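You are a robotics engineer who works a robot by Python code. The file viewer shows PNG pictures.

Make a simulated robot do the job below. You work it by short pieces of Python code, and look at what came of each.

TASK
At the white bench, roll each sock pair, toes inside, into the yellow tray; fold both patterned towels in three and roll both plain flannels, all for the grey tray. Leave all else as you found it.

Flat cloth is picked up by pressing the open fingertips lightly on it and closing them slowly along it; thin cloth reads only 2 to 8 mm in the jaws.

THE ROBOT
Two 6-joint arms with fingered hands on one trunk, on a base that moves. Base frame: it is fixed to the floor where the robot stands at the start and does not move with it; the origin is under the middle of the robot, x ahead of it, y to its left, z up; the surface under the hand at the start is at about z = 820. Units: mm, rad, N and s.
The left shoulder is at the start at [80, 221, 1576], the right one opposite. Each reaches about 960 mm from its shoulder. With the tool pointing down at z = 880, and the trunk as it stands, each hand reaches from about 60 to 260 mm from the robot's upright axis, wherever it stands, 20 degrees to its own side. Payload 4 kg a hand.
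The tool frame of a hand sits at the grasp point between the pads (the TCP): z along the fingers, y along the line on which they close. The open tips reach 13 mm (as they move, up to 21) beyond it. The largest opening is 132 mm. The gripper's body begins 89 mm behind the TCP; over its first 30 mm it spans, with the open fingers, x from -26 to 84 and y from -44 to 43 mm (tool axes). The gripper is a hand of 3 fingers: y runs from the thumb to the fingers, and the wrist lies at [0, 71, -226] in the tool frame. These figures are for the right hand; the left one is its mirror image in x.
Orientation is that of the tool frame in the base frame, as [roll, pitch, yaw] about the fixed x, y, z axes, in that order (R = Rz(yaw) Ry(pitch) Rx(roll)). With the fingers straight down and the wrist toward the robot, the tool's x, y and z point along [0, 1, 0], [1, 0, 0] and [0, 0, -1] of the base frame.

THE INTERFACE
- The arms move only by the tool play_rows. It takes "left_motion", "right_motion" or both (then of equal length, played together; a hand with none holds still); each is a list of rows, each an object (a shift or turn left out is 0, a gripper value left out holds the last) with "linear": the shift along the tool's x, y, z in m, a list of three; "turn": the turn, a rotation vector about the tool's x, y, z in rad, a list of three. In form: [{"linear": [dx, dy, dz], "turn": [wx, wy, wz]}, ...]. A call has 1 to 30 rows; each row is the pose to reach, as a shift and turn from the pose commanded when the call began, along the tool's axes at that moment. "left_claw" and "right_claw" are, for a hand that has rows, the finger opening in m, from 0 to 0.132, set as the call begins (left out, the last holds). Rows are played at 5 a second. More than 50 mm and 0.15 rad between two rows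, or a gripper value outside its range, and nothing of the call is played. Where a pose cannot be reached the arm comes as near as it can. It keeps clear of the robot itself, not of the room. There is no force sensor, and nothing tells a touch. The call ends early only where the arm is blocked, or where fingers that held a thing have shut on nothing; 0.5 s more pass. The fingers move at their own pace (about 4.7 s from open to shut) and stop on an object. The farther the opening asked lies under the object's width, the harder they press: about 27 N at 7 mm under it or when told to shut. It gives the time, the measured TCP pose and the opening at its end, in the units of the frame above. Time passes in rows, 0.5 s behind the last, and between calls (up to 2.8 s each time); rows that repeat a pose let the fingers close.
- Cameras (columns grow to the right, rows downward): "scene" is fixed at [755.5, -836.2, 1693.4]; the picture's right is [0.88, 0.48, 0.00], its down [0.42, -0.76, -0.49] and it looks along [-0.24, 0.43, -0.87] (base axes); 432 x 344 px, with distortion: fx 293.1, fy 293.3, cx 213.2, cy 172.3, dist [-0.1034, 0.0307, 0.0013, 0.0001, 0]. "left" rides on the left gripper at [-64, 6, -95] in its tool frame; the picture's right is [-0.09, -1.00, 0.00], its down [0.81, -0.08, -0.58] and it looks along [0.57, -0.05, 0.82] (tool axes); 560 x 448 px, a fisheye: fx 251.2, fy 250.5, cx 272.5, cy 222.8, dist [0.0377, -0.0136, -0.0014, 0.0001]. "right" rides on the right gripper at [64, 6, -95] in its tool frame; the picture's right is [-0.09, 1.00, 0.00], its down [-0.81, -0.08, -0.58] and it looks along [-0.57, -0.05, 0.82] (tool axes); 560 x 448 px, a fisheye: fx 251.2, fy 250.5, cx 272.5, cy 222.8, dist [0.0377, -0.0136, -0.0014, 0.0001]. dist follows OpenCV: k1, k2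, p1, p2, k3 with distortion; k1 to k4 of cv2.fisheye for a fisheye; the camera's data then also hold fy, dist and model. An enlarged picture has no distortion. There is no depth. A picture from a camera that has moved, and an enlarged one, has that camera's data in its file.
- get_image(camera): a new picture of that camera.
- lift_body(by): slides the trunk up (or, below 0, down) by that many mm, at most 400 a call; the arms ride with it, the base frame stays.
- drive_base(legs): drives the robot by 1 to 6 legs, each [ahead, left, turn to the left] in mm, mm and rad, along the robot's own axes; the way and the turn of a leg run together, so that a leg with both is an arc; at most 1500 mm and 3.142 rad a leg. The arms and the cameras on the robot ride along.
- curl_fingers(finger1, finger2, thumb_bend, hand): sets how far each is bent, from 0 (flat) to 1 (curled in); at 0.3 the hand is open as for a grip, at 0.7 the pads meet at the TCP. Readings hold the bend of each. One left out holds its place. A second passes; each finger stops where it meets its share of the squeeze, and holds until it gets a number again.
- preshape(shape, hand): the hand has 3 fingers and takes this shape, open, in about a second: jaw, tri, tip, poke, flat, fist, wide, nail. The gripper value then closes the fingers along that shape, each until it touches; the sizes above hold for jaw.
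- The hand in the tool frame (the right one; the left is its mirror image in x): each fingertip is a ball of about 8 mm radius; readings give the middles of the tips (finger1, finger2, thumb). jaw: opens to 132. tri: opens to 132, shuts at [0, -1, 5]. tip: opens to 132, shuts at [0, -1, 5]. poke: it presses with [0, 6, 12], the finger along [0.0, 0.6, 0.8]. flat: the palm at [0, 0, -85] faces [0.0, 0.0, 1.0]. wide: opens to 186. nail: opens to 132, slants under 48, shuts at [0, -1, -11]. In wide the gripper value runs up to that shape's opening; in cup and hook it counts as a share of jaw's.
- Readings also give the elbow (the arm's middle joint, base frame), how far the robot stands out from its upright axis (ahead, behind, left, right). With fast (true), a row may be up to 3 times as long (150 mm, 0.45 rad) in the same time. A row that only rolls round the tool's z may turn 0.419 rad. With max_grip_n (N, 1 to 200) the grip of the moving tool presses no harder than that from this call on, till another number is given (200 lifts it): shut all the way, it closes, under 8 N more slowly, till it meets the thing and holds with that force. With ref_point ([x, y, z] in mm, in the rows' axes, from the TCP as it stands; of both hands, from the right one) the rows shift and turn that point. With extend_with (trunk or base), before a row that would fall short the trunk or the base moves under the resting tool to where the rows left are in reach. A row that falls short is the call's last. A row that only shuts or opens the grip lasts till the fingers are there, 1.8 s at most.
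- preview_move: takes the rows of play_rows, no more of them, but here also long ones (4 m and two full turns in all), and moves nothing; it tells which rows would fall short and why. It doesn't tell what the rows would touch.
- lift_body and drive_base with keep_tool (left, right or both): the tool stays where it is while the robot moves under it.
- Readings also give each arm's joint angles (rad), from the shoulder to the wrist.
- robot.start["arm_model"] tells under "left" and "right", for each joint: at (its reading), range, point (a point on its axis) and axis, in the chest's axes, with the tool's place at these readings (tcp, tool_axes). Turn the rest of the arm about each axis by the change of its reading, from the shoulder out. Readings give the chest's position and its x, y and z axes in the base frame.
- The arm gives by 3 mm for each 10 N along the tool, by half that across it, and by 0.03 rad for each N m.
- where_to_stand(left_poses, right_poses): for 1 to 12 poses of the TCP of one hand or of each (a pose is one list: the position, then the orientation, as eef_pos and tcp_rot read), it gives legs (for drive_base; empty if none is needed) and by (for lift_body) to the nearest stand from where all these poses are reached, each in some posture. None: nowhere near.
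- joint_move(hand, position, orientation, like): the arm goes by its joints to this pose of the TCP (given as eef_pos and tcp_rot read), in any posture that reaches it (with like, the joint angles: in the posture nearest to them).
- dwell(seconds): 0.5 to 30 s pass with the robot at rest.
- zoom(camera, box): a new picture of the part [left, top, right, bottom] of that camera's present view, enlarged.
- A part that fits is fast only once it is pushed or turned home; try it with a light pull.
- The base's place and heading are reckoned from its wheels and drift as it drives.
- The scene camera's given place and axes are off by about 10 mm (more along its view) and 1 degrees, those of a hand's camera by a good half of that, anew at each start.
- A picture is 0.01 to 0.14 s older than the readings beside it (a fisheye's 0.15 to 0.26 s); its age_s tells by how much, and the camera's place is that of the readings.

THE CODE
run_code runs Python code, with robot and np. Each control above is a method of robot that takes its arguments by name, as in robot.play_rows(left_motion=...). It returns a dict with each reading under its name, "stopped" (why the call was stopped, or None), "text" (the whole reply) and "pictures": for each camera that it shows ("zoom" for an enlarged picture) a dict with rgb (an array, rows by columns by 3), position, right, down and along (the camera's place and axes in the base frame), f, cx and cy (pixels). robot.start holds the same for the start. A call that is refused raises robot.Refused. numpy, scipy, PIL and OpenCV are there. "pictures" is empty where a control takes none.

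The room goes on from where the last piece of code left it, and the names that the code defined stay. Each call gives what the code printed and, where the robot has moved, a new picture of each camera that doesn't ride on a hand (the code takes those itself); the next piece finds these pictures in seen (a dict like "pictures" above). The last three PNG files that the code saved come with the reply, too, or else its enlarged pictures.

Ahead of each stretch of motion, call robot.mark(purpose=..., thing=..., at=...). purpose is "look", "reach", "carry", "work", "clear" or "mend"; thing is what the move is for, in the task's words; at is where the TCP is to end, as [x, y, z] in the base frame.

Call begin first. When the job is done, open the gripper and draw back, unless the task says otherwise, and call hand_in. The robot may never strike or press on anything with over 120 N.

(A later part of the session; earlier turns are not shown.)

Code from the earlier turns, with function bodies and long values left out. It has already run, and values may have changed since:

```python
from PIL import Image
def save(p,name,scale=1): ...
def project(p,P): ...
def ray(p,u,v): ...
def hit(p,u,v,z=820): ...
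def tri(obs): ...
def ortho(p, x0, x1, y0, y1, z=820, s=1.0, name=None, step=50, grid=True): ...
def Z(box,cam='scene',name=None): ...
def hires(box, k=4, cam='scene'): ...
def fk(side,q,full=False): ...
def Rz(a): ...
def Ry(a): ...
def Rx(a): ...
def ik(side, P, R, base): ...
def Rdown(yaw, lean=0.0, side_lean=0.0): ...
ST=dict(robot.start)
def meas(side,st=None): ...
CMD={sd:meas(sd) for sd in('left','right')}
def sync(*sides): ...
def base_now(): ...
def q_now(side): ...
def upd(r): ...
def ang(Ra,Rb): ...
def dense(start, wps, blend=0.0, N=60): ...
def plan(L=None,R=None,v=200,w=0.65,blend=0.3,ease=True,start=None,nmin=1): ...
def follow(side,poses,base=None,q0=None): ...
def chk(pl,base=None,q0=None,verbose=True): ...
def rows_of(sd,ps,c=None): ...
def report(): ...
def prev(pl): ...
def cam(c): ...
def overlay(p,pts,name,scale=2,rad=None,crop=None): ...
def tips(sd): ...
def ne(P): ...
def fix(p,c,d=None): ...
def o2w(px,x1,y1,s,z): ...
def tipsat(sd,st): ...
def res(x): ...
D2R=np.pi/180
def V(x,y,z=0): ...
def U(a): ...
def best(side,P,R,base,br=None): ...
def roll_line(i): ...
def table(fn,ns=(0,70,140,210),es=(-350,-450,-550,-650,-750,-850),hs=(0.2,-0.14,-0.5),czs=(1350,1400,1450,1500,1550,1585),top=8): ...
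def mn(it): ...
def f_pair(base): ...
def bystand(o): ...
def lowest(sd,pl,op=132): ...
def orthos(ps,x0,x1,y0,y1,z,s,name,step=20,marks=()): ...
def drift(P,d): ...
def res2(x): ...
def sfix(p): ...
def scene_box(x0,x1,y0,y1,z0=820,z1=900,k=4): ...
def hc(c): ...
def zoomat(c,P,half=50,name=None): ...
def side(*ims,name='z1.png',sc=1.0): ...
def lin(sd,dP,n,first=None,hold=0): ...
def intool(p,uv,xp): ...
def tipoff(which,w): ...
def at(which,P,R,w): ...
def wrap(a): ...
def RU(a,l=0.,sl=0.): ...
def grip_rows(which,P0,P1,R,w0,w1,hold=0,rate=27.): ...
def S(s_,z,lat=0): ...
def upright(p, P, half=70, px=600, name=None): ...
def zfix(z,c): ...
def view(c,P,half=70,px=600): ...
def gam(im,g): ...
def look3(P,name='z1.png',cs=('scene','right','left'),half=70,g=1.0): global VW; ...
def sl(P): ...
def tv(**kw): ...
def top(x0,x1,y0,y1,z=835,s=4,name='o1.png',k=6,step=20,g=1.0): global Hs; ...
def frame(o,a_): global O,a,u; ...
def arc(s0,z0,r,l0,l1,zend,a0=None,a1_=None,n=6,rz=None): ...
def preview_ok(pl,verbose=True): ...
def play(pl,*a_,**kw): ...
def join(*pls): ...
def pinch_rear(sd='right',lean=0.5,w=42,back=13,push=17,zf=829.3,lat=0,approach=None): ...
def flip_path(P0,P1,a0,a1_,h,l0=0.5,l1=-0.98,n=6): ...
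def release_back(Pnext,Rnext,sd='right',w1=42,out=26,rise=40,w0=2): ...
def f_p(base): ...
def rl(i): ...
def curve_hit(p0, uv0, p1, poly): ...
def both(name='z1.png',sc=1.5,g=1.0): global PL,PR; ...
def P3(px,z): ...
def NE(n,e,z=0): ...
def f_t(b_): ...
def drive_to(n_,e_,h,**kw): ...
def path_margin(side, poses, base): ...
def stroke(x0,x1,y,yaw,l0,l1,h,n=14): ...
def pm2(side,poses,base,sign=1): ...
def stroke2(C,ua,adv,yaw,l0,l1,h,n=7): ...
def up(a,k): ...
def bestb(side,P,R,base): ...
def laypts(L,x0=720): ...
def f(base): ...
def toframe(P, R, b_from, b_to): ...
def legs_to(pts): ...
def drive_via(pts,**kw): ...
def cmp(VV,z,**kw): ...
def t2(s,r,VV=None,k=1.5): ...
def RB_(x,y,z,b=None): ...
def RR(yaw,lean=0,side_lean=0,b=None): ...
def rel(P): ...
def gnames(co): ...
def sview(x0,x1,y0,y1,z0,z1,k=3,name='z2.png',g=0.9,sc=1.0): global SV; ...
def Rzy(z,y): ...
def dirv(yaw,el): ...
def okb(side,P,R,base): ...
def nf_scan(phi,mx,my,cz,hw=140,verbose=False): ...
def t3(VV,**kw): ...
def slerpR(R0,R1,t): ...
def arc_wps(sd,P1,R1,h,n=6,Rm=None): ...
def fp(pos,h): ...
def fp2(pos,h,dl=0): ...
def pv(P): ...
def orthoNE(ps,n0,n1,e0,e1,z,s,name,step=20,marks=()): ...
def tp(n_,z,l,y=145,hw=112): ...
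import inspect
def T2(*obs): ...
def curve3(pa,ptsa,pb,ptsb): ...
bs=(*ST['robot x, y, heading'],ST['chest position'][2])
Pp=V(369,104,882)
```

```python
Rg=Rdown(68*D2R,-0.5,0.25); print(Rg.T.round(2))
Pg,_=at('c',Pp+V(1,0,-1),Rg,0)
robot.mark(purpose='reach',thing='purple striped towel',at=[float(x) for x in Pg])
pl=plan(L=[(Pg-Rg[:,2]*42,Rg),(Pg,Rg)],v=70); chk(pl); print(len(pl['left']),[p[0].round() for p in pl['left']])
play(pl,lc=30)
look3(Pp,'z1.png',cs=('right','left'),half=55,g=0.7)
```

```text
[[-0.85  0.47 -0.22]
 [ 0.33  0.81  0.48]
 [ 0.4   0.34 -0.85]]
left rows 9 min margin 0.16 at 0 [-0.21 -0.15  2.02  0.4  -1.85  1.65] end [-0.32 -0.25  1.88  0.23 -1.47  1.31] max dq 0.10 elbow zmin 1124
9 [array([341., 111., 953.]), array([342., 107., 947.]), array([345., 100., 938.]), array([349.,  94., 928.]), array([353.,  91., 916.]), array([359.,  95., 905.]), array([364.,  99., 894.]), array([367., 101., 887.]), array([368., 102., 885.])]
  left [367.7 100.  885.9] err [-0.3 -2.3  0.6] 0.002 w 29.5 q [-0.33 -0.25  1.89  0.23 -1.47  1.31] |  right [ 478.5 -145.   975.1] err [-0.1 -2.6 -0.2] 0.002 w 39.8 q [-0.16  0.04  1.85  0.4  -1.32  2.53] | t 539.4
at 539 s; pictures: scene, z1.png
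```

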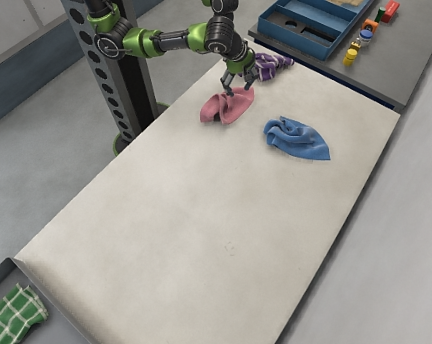

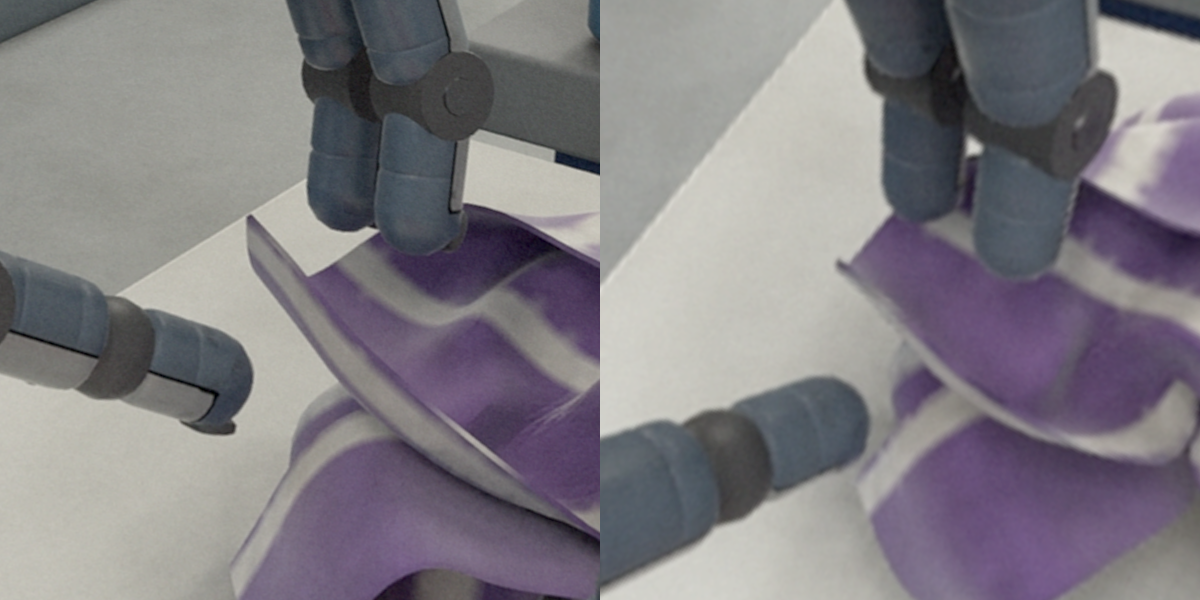

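```python
for sd in ('left','right'): CMD[sd]=(CMD[sd][0]+V(-0.2,-2.45,0),CMD[sd][1])
P1=CMD['left'][0]+V(1.5,2.5,-1.5)
play({'left':[((CMD['left'][0]+P1)/2,Rg)]+[(P1,Rg)]*5},lc=0)
look3(Pp,'z1.png',cs=('right','left'),half=55,g=0.7)
robot.mark(purpose='carry',thing='purple striped towel',at=[420,70,1120])
pl=plan(L=[(V(385,100,960),Rdown(70*D2R,-0.4,0.25)),(V(420,80,1110),Rdown(75*D2R,-0.2,0.4))],R=[(V(450,-190,990),CMD['right'][1]),(V(400,-250,1020),Rdown(-135*D2R,0.1))],v=150); chk(pl)
play(pl)
sview(300,600,-50,280,820,1130,k=4,name='z2.png',g=0.75,sc=1.3)
both('z3.png',0.8)
```

```text
left [369.6 102.2 883.9] err [ 0.3 -0.2  0.1] 0.002 w 0.0 q [-0.32 -0.25  1.88  0.23 -1.47  1.3 ] |  right [ 478.6 -145.   975.1] err [ 0.2 -0.2 -0.2] 0.002 w 39.8 q [-0.16  0.04  1.85  0.4  -1.32  2.53] | t 541.2
left rows 11 min margin 0.03 at 10 [-0.15  0.01  2.29  0.62 -1.97  1.57] end [-0.15  0.01  2.29  0.62 -1.97  1.57] max dq 0.08 elbow zmin 1123
right rows 11 min margin 0.36 at 10 [ 0.18 -0.19  2.21  0.6  -1.47  2.34] end [ 0.18 -0.19  2.21  0.6  -1.47  2.34] max dq 0.05 elbow zmin 1123
  left [ 420.    79.7 1110.3] err [ 0.  -0.3  0.3] 0.003 w 0.0 q [-0.15  0.01  2.3   0.62 -1.98  1.57] |  right [ 400.3 -250.1 1019.8] err [ 0.3 -0.1 -0.2] 0.005 w 39.8 q [ 0.18 -0.2   2.22  0.6  -1.48  2.35] | t 545.2
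(493, 521, 3)
at 547 s; pictures: scene, z1.png, z2.png, z3.png
```

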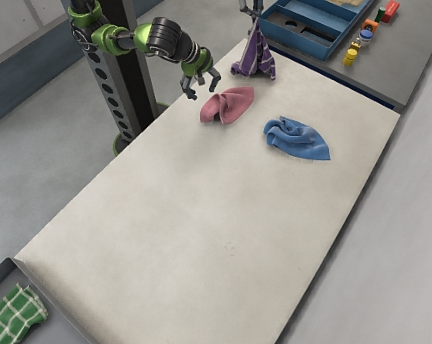

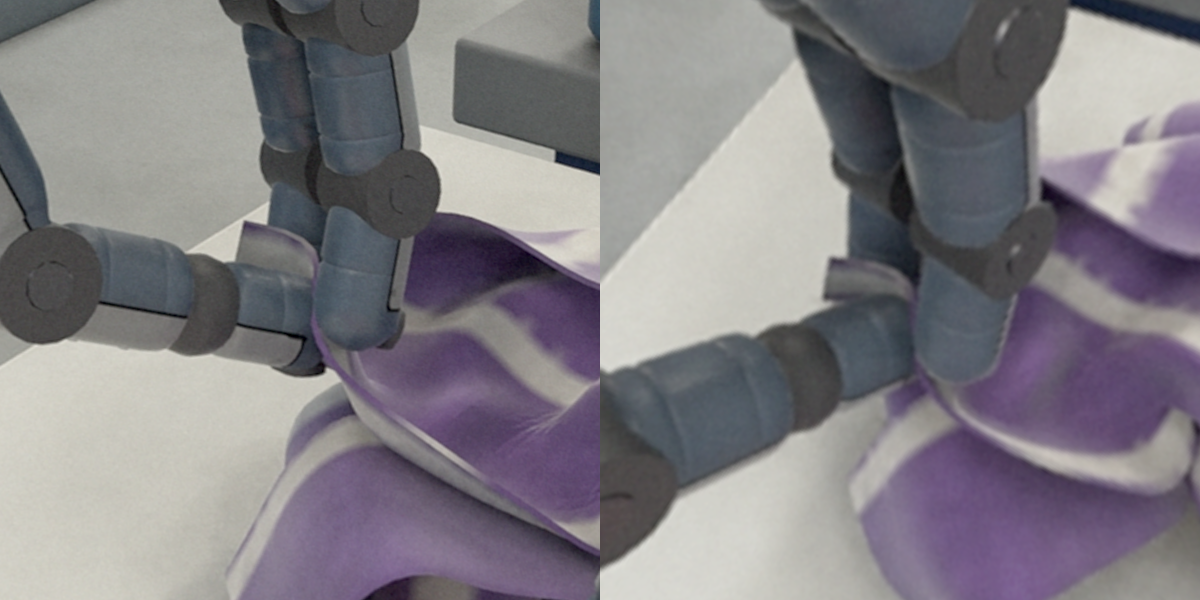

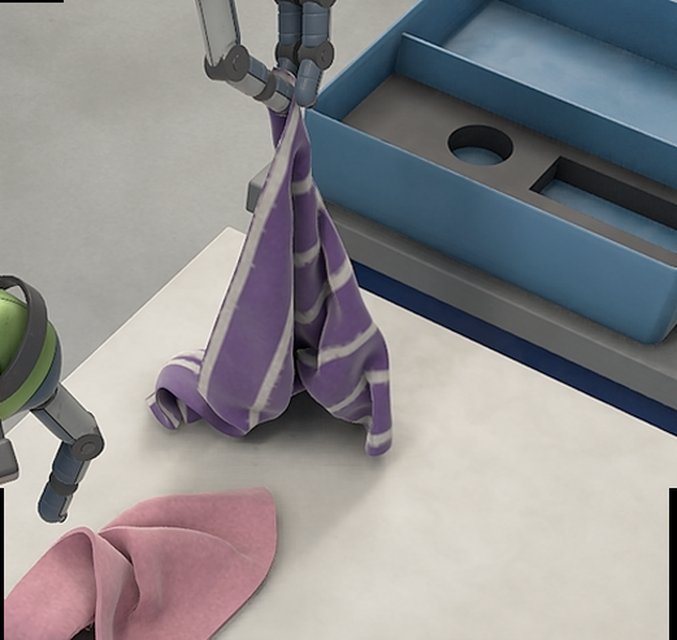

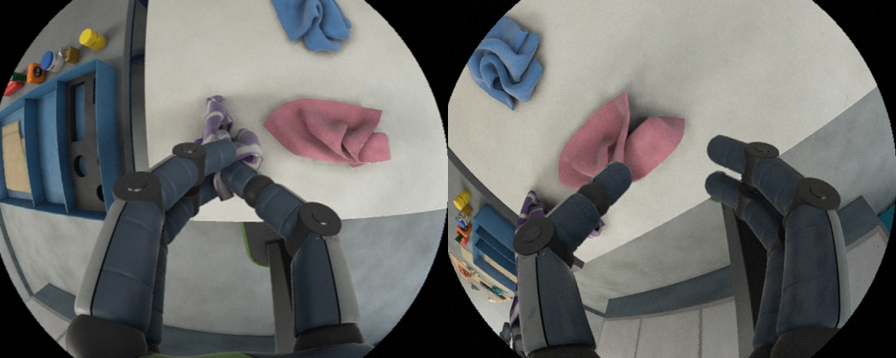

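```python
sview(340,520,20,170,820,930,k=6,name='z1.png',g=0.7,sc=2.5)
P_=hit(SV,0,0,850)
look3(V(410,70,860),'z2.png',half=90,g=0.7)
```

```text
(361, 454, 3)
at 552 s; pictures: z1.png, z2.png
```

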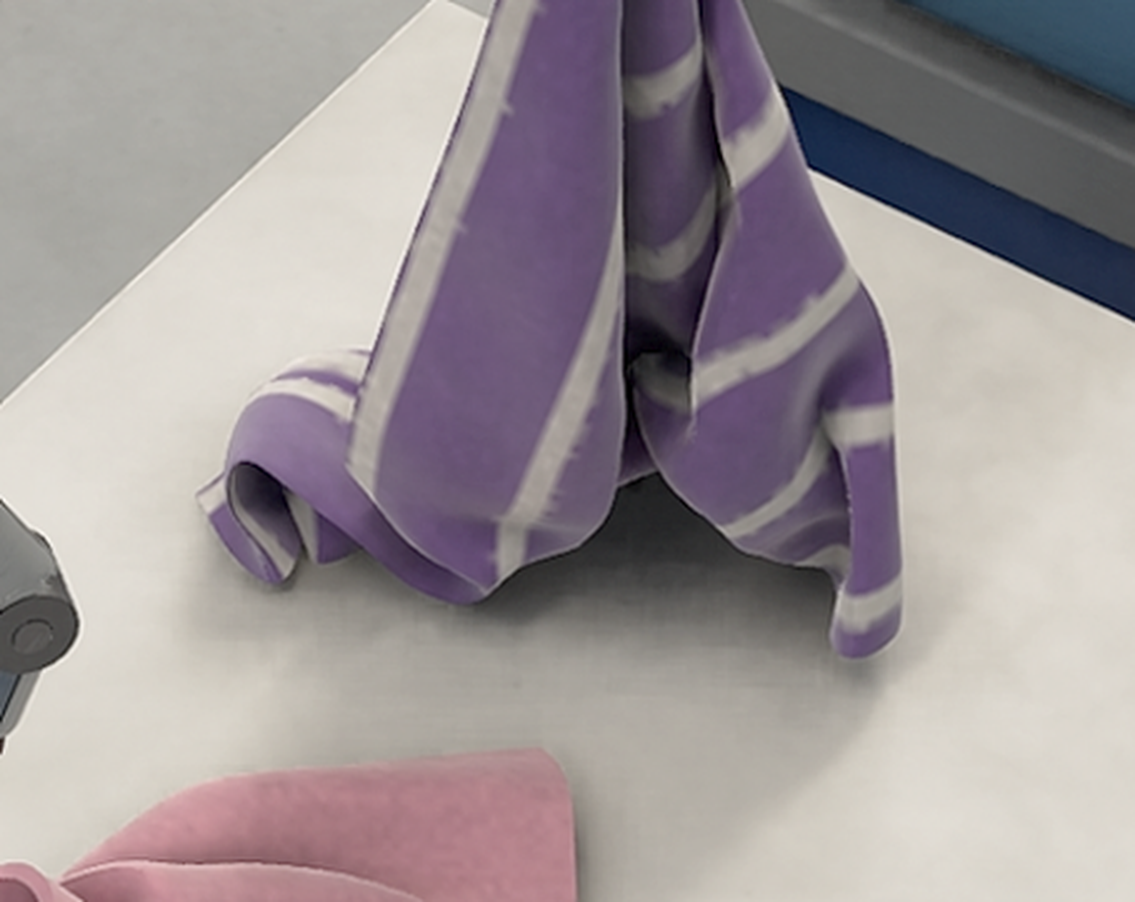

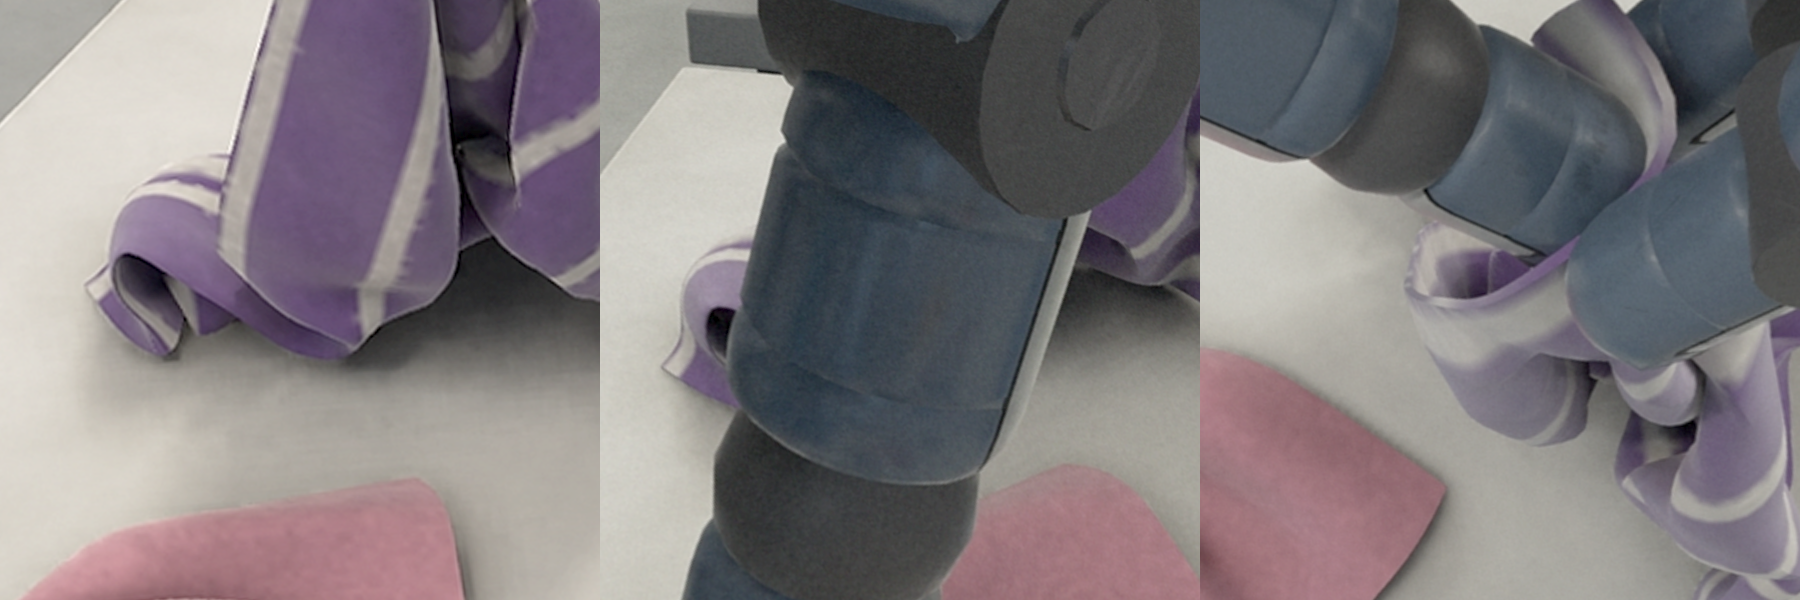

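```python
for uv in [(1422,226),(1405,285),(1435,225),(1412,255)]:
    print(uv,t3(VW,scene=(220,253),left=uv))
for z in (840,860,880,900): 
    P=hit(VW['scene'],220,253,z); print(P.round(),project(VW['left'],P).round(),np.linalg.norm(P-meas('left')[0]).round())
look3(V(400,70,880),'z1.png',cs=('scene','left'),half=50,g=0.7)
```

```text
(1422, 226) (array([387.3,  56.5, 882.6]), array([2.6, 2.6]))
(1405, 285) (array([397.6,  45.5, 893.7]), array([2.6, 2.6]))
(1435, 225) (array([386.9,  59.8, 879.6]), array([1.7, 1.7]))
(1412, 255) (array([392.5,  50.6, 888.4]), array([0.2, 0.2]))
[371. 102. 840.] [352. 155.] 276.0
[380.  81. 860.] [299. 193.] 254.0
[389.  60. 880.] [240. 236.] 233.0
[398.  38. 900.] [173. 285.] 215.0
at 554 s; pictures: z1.png
```

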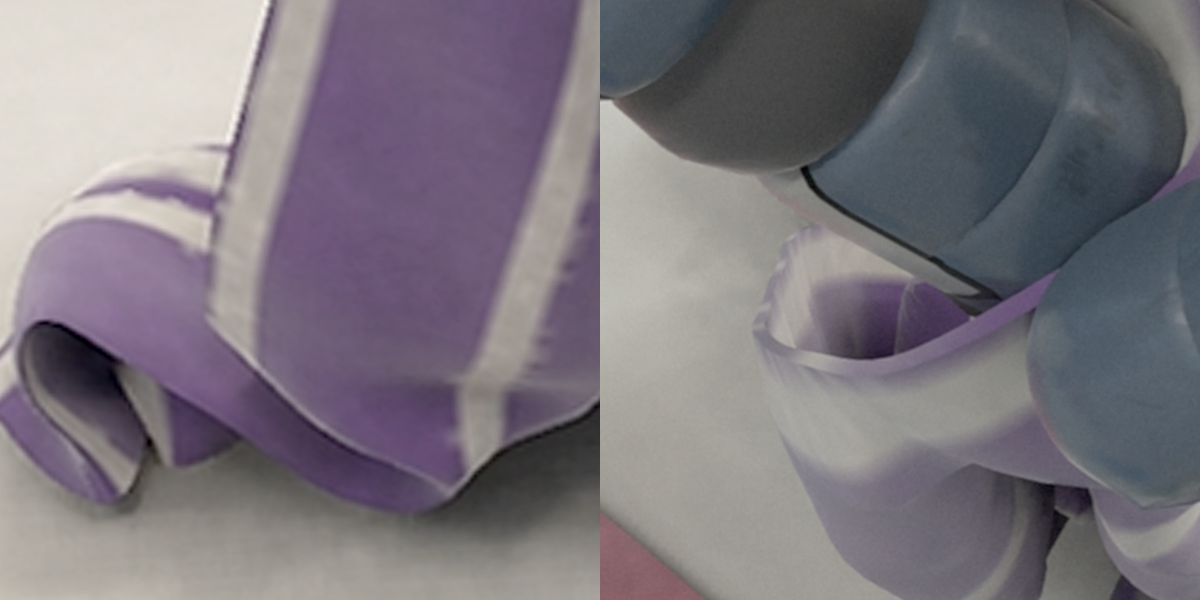

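```python
for yaw in (-60,-75,-90):
    for sl_ in (-0.4,-0.6,-0.8,-1.0):
        print(yaw,sl_,['%.2f'%bestb('right',V(388,75,868)-Rdown(yaw*D2R,ln,sl_)[:,2]*5,Rdown(yaw*D2R,ln,sl_),bs) for ln in (-0.2,0,0.2,0.4)])
Rr=Rdown(-75*D2R,0.1,-0.7); print(Rr.T.round(2))
pl=plan(R=[(V(340,-90,975),Rdown(-95*D2R,0.1,-0.45)),(V(325,35,915),Rr)],v=170); chk(pl); print(preview_ok(pl))
```

```text
-60 -0.4 ['0.87', '0.86', '0.83', '0.77']
-60 -0.6 ['1.00', '1.00', '1.02', '0.94']
-60 -0.8 ['1.00', '1.01', '1.01', '1.03']
-60 -1.0 ['0.97', '0.97', '0.98', '1.00']
-75 -0.4 ['0.98', '1.02', '1.03', '1.07']
-75 -0.6 ['1.01', '0.99', '1.01', '1.02']
-75 -0.8 ['0.97', '1.01', '0.98', '0.97']
-75 -1.0 ['0.92', '0.98', '0.97', '-1.00']
-90 -0.4 ['0.73', '0.86', '0.99', '1.02']
-90 -0.6 ['0.67', '0.77', '1.00', '0.98']
-90 -0.8 ['0.53', '0.51', '0.60', '0.62']
-90 -1.0 ['0.24', '-0.10', '-1.00', '-1.00']
[[ 0.76  0.14  0.64]
 [ 0.26 -0.96 -0.1 ]
 [ 0.6   0.24 -0.76]]
right rows 13 min margin 0.32 at 3 [-0.07 -0.34  2.25  0.58 -1.27  2.13] end [-0.82 -0.34  1.86  0.54 -0.6   1.65] max dq 0.12 elbow zmin 1125
True
at 554 s; pictures: scene
```

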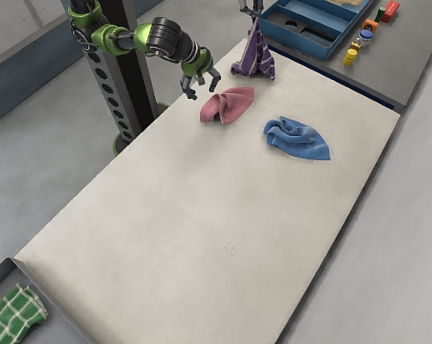

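```python
VS=dict(VW); VSb=view('scene',V(410,70,900),110)
robot.mark(purpose='reach',thing='purple striped towel',at=[385,75,870])
play(pl)
look3(V(390,75,870),'z1.png',cs=('right','left'),half=60,g=0.7)
p=hc('right'); Image.fromarray(up(gam(p['rgb'],0.7),2)).save('z2.png')
```

```text
left [ 420.    79.9 1110.3] err [ 0.  -0.1  0.3] 0.003 w 0.0 q [-0.15  0.01  2.3   0.62 -1.98  1.57] |  right [325.2  34.4 914.9] err [ 0.2 -0.6 -0.1] 0.005 w 39.8 q [-0.83 -0.34  1.86  0.51 -0.58  1.68] | t 557.2
at 560 s; pictures: scene, z1.png, z2.png
```

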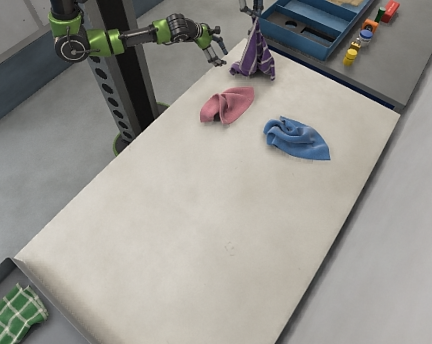

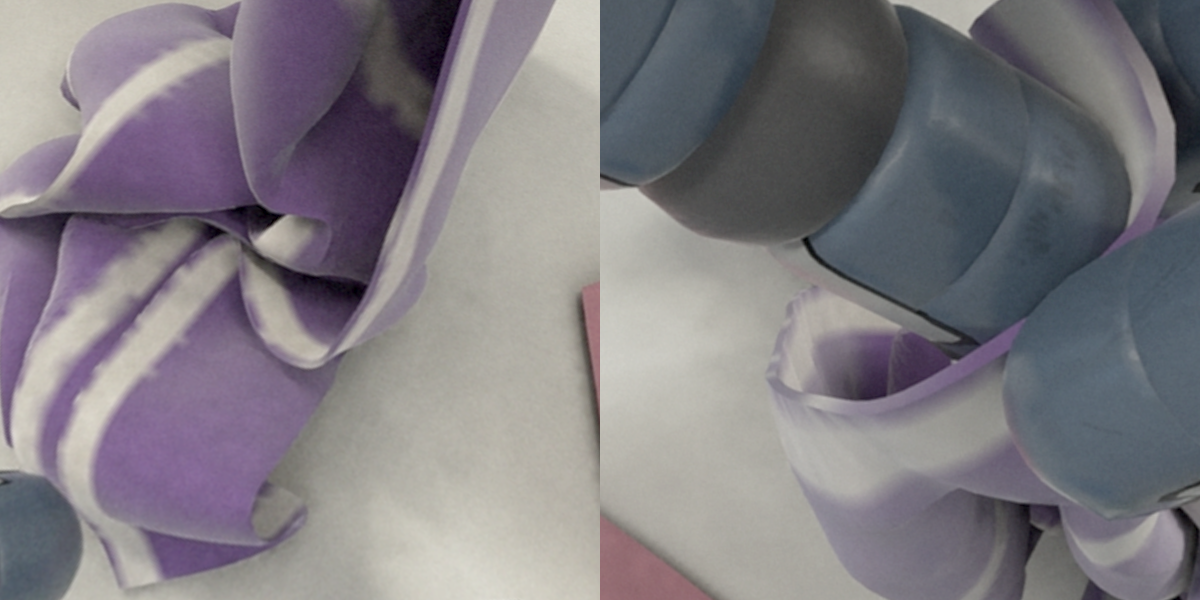

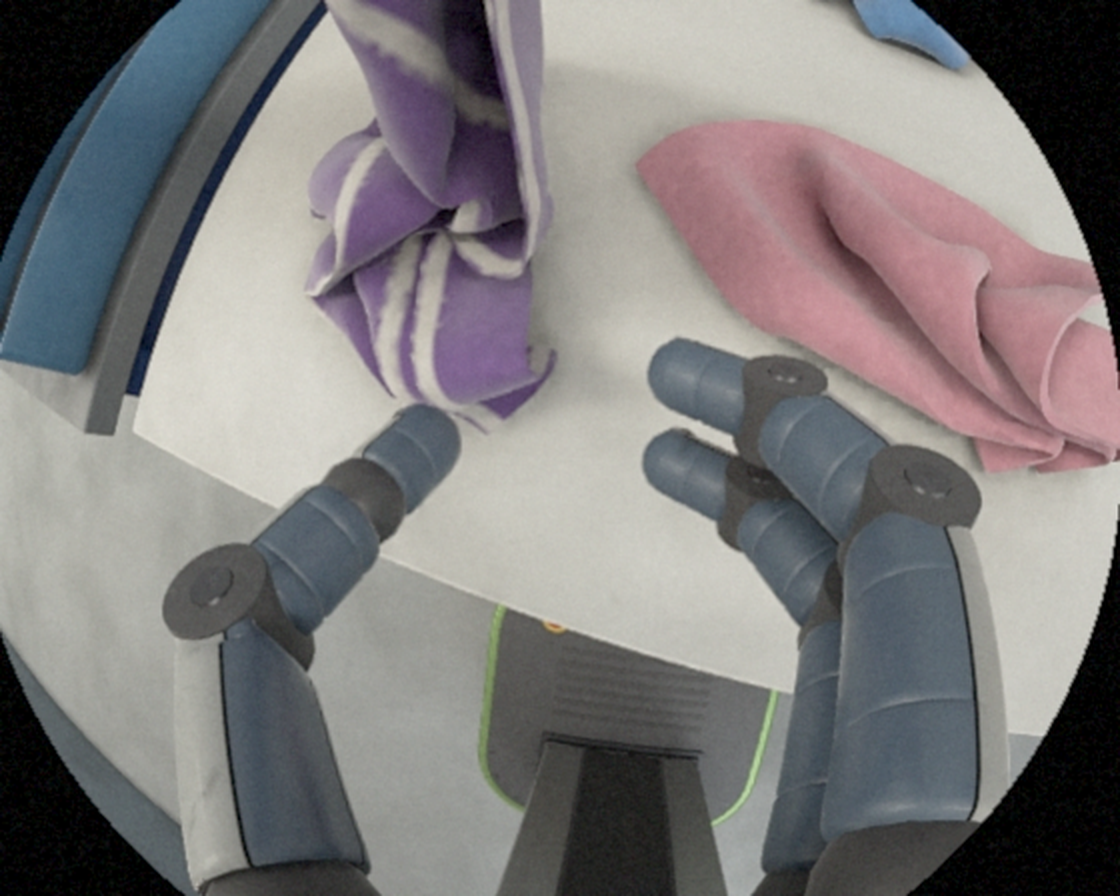

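```python
for yaw in (60,75,90):
    for sl_ in (0.4,0.6,0.8):
        print(yaw,sl_,['%.2f'%bestb('left',V(420,80,1172),Rdown(yaw*D2R,ln,sl_),bs) for ln in (-0.5,-0.3,-0.1,0.1)])
robot.mark(purpose='carry',thing='purple striped towel',at=[420,80,1172])
pl=plan(L=[(V(420,80,1172),Rdown(75*D2R,-0.2,0.65))],v=90); chk(pl)
play(pl)
look3(V(400,75,875),'z1.png',half=70,g=0.7)
```

```text
60 0.4 ['-0.24', '-0.26', '-0.24', '-0.20']
60 0.6 ['-0.07', '-0.10', '-0.10', '-0.08']
60 0.8 ['0.06', '0.07', '0.05', '0.06']
75 0.4 ['-0.17', '-0.15', '-0.11', '-0.05']
75 0.6 ['0.02', '0.03', '0.06', '0.11']
75 0.8 ['0.04', '0.05', '0.08', '0.14']
90 0.4 ['-0.12', '-0.07', '0.01', '0.11']
90 0.6 ['0.07', '0.09', '0.08', '0.10']
90 0.8 ['0.07', '0.04', '0.04', '0.06']
left rows 6 min margin 0.04 at 0 [-0.15  0.01  2.3   0.62 -1.97  1.56] end [-0.1  -0.03  2.47  0.68 -1.91  1.47] max dq 0.05 elbow zmin 1124
  left [ 420.5   80.  1172.5] err [0.5 0.  0.5] 0.003 w 0.0 q [-0.1  -0.03  2.48  0.69 -1.92  1.47] |  right [324.9  35.2 914.8] err [-0.1  0.2 -0.2] 0.006 w 39.8 q [-0.83 -0.34  1.86  0.51 -0.58  1.68] | t 561.5
at 563 s; pictures: scene, z1.png
```

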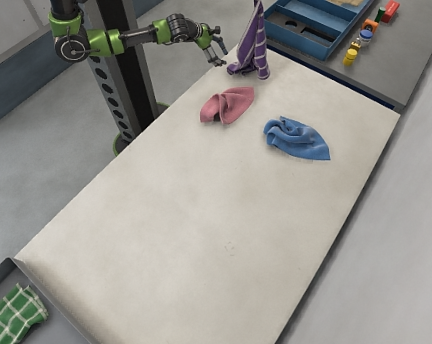

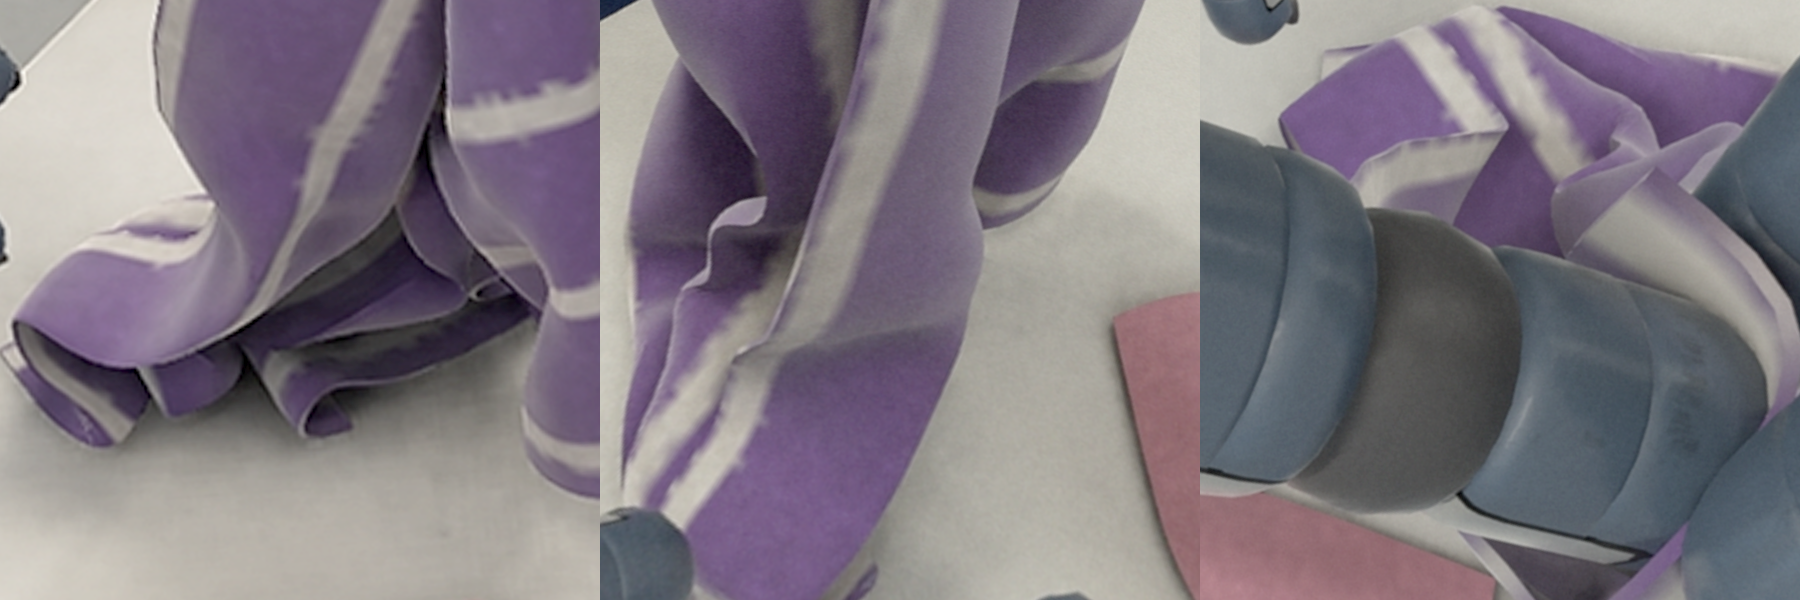

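```python
sview(340,560,0,220,820,1180,k=5,name='z1.png',g=0.7,sc=1.6)
both('z2.png',0.75)
p=hc('right'); Image.fromarray(up(gam(p['rgb'],0.7),2)).save('z3.png')
```

```text
(553, 497, 3)
at 563 s; pictures: z1.png, z2.png, z3.png
```

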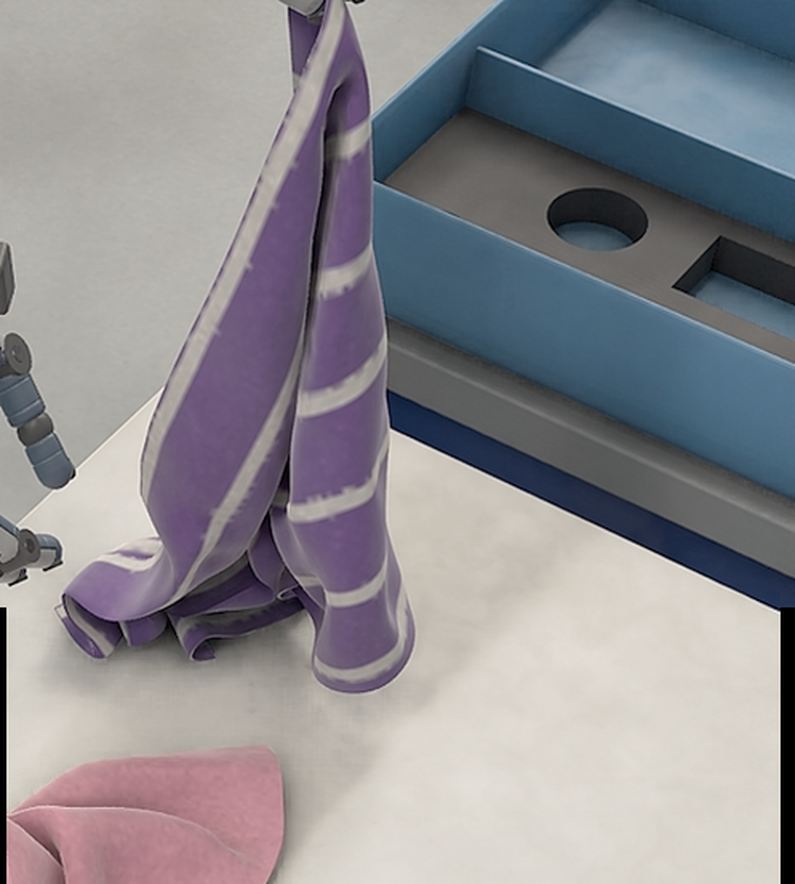

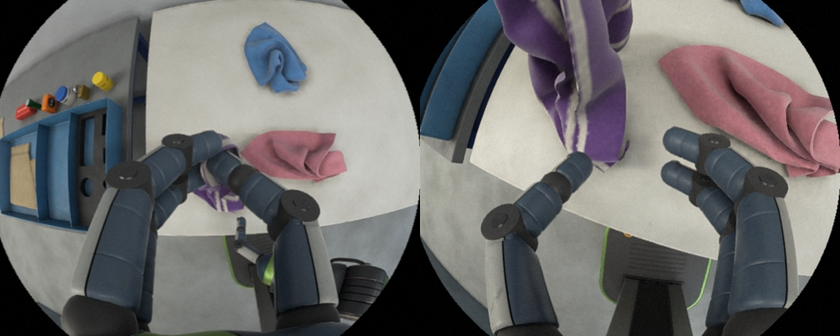

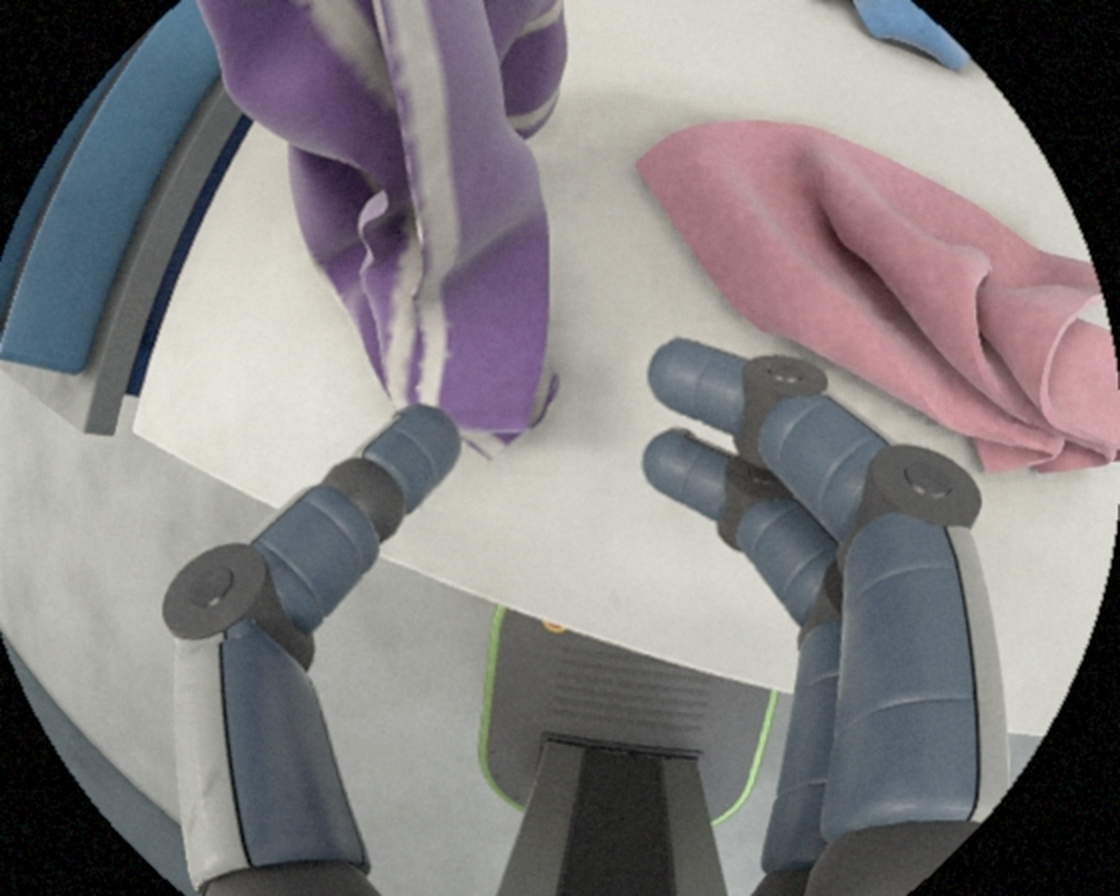

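```python
robot.mark(purpose='carry',thing='purple striped towel',at=[420,80,1290])
r=upd(robot.lift_body(by=118,keep_tool='right')); print(r['stopped']); sync(); report()
sview(320,540,0,200,820,1200,k=5,name='z1.png',g=0.7,sc=1.6)
p=hc('right'); Image.fromarray(up(gam(p['rgb'],0.7),2)).save('z2.png')
p=hc('left'); Image.fromarray(up(gam(p['rgb'],0.7),2)).save('z3.png')
```

```text
None
  left [ 420.9   79.8 1259. ] err [0. 0. 0.] 0.000 w 0.0 q [-0.1  -0.03  2.48  0.69 -1.92  1.47] |  right [325.4  35.3 914.6] err [0. 0. 0.] 0.000 w 39.8 q [-0.83 -0.27  1.55  0.82 -0.4   1.33] | t 564.8
(541, 485, 3)
at 567 s; pictures: scene, z1.png, z2.png, z3.png
```

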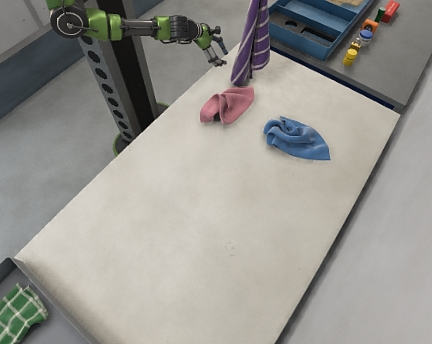

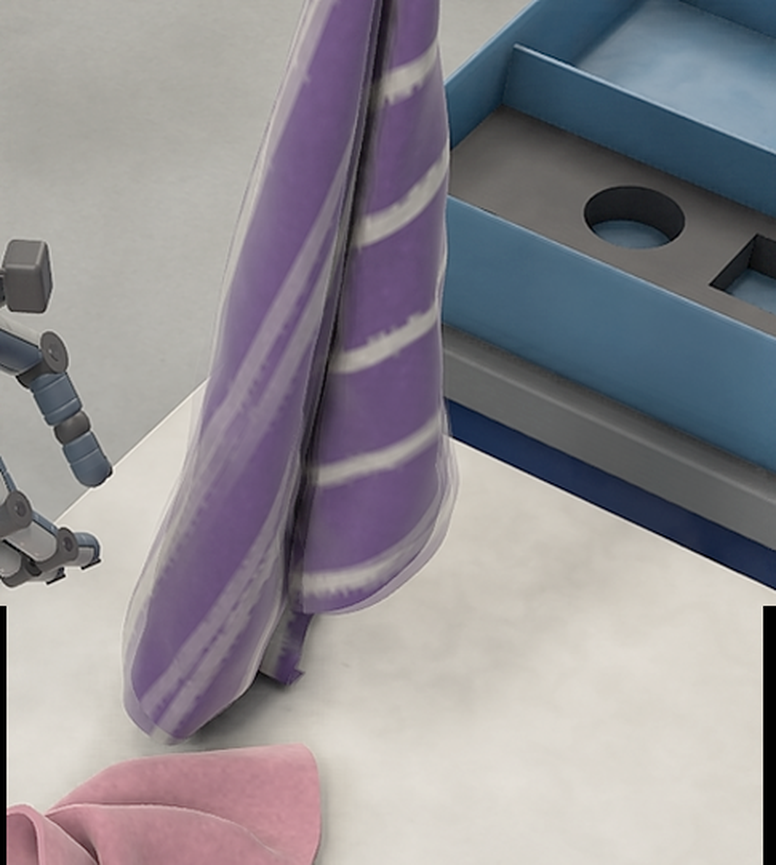

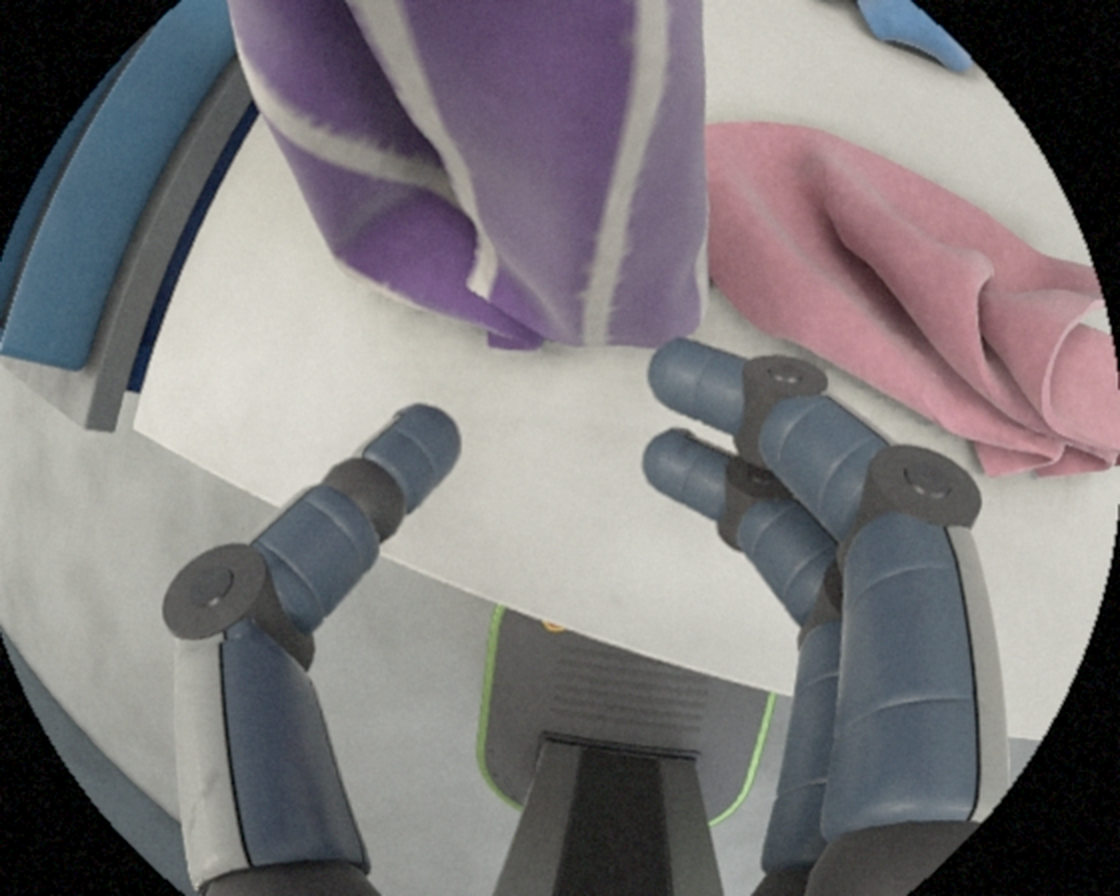

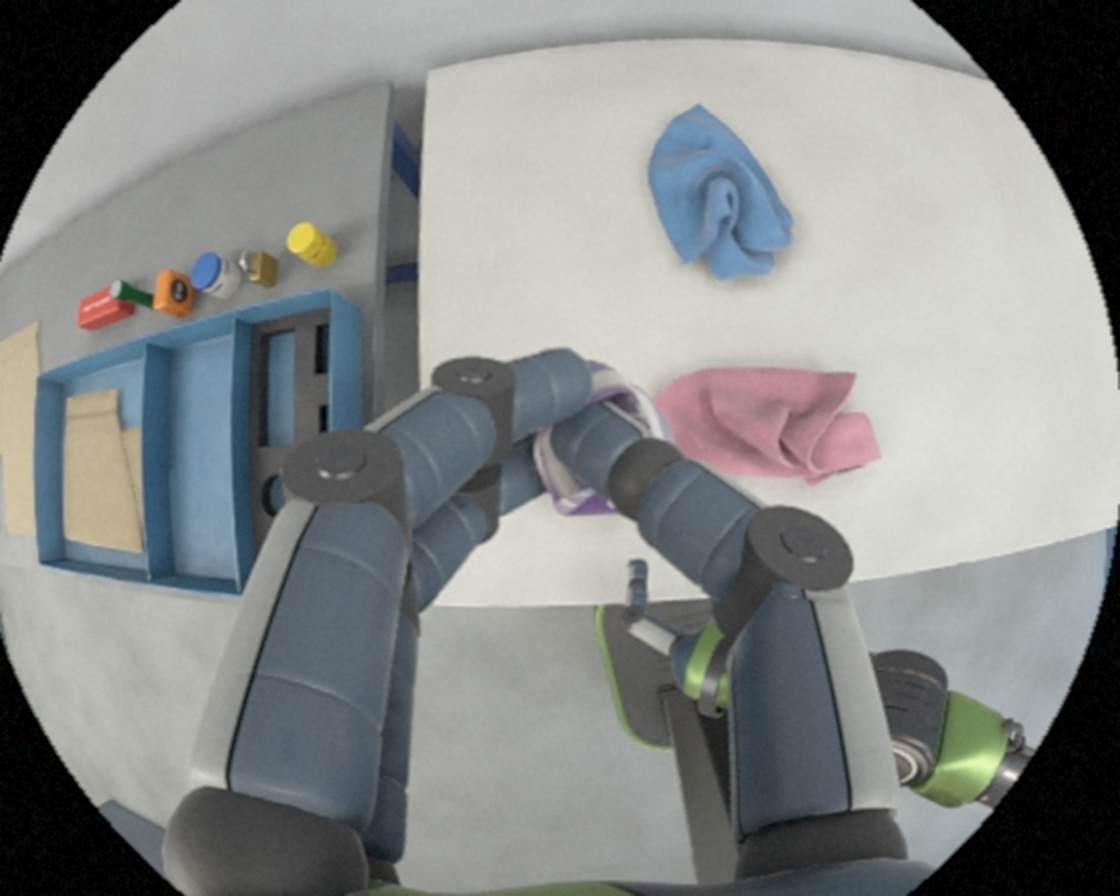

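```python
print(r['text'][:600]); print(ST['trunk travel left (down, up)'],ST['chest position'])
sview(320,540,0,200,820,1200,k=5,name='z1.png',g=0.7,sc=1.6)
p=hc('right'); Image.fromarray(up(gam(p['rgb'],0.7),2)).save('z2.png')
look3(V(400,70,860),'z3.png',cs=('scene','right'),half=80,g=0.7)
```

```text
time: 564.8
left_eef_pos: [420.9, 79.8, 1259.0]
left_tcp_rot: [2.894, 0.634, 2.729]
left_width: 0.0
left_shape: jaw
left_bend: [0.72, 0.71, 0.7]
left_fingertips: [[-12.0, 0.8, 5.6], [11.8, 3.8, 6.6], [0.9, -5.8, 4.1]]
left_joint angles: [-0.099, -0.031, 0.0, 2.477, 0.689, -1.916, 1.47]
left_elbow: [48.0, 158.0, 1212.0]
right_eef_pos: [325.4, 35.3, 914.6]
right_tcp_rot: [-3.012, -0.694, 0.182]
right_width: 39.8
right_shape: jaw
right_bend: [0.58, 0.58, 0.58]
right_fingertips: [[11.5, 29.3, 4.9], [-11.9, 27.8, 5.4], [-0.2, -29.1, 4.8]]
right_joint angles: [-0.826, -0.272, 0.0, 1.546, 0.824, -0.3
[-840.0, 0.0] [-43.4, -65.8, 1587.4]
(541, 485, 3)
at 567 s; pictures: z1.png, z2.png, z3.png
```

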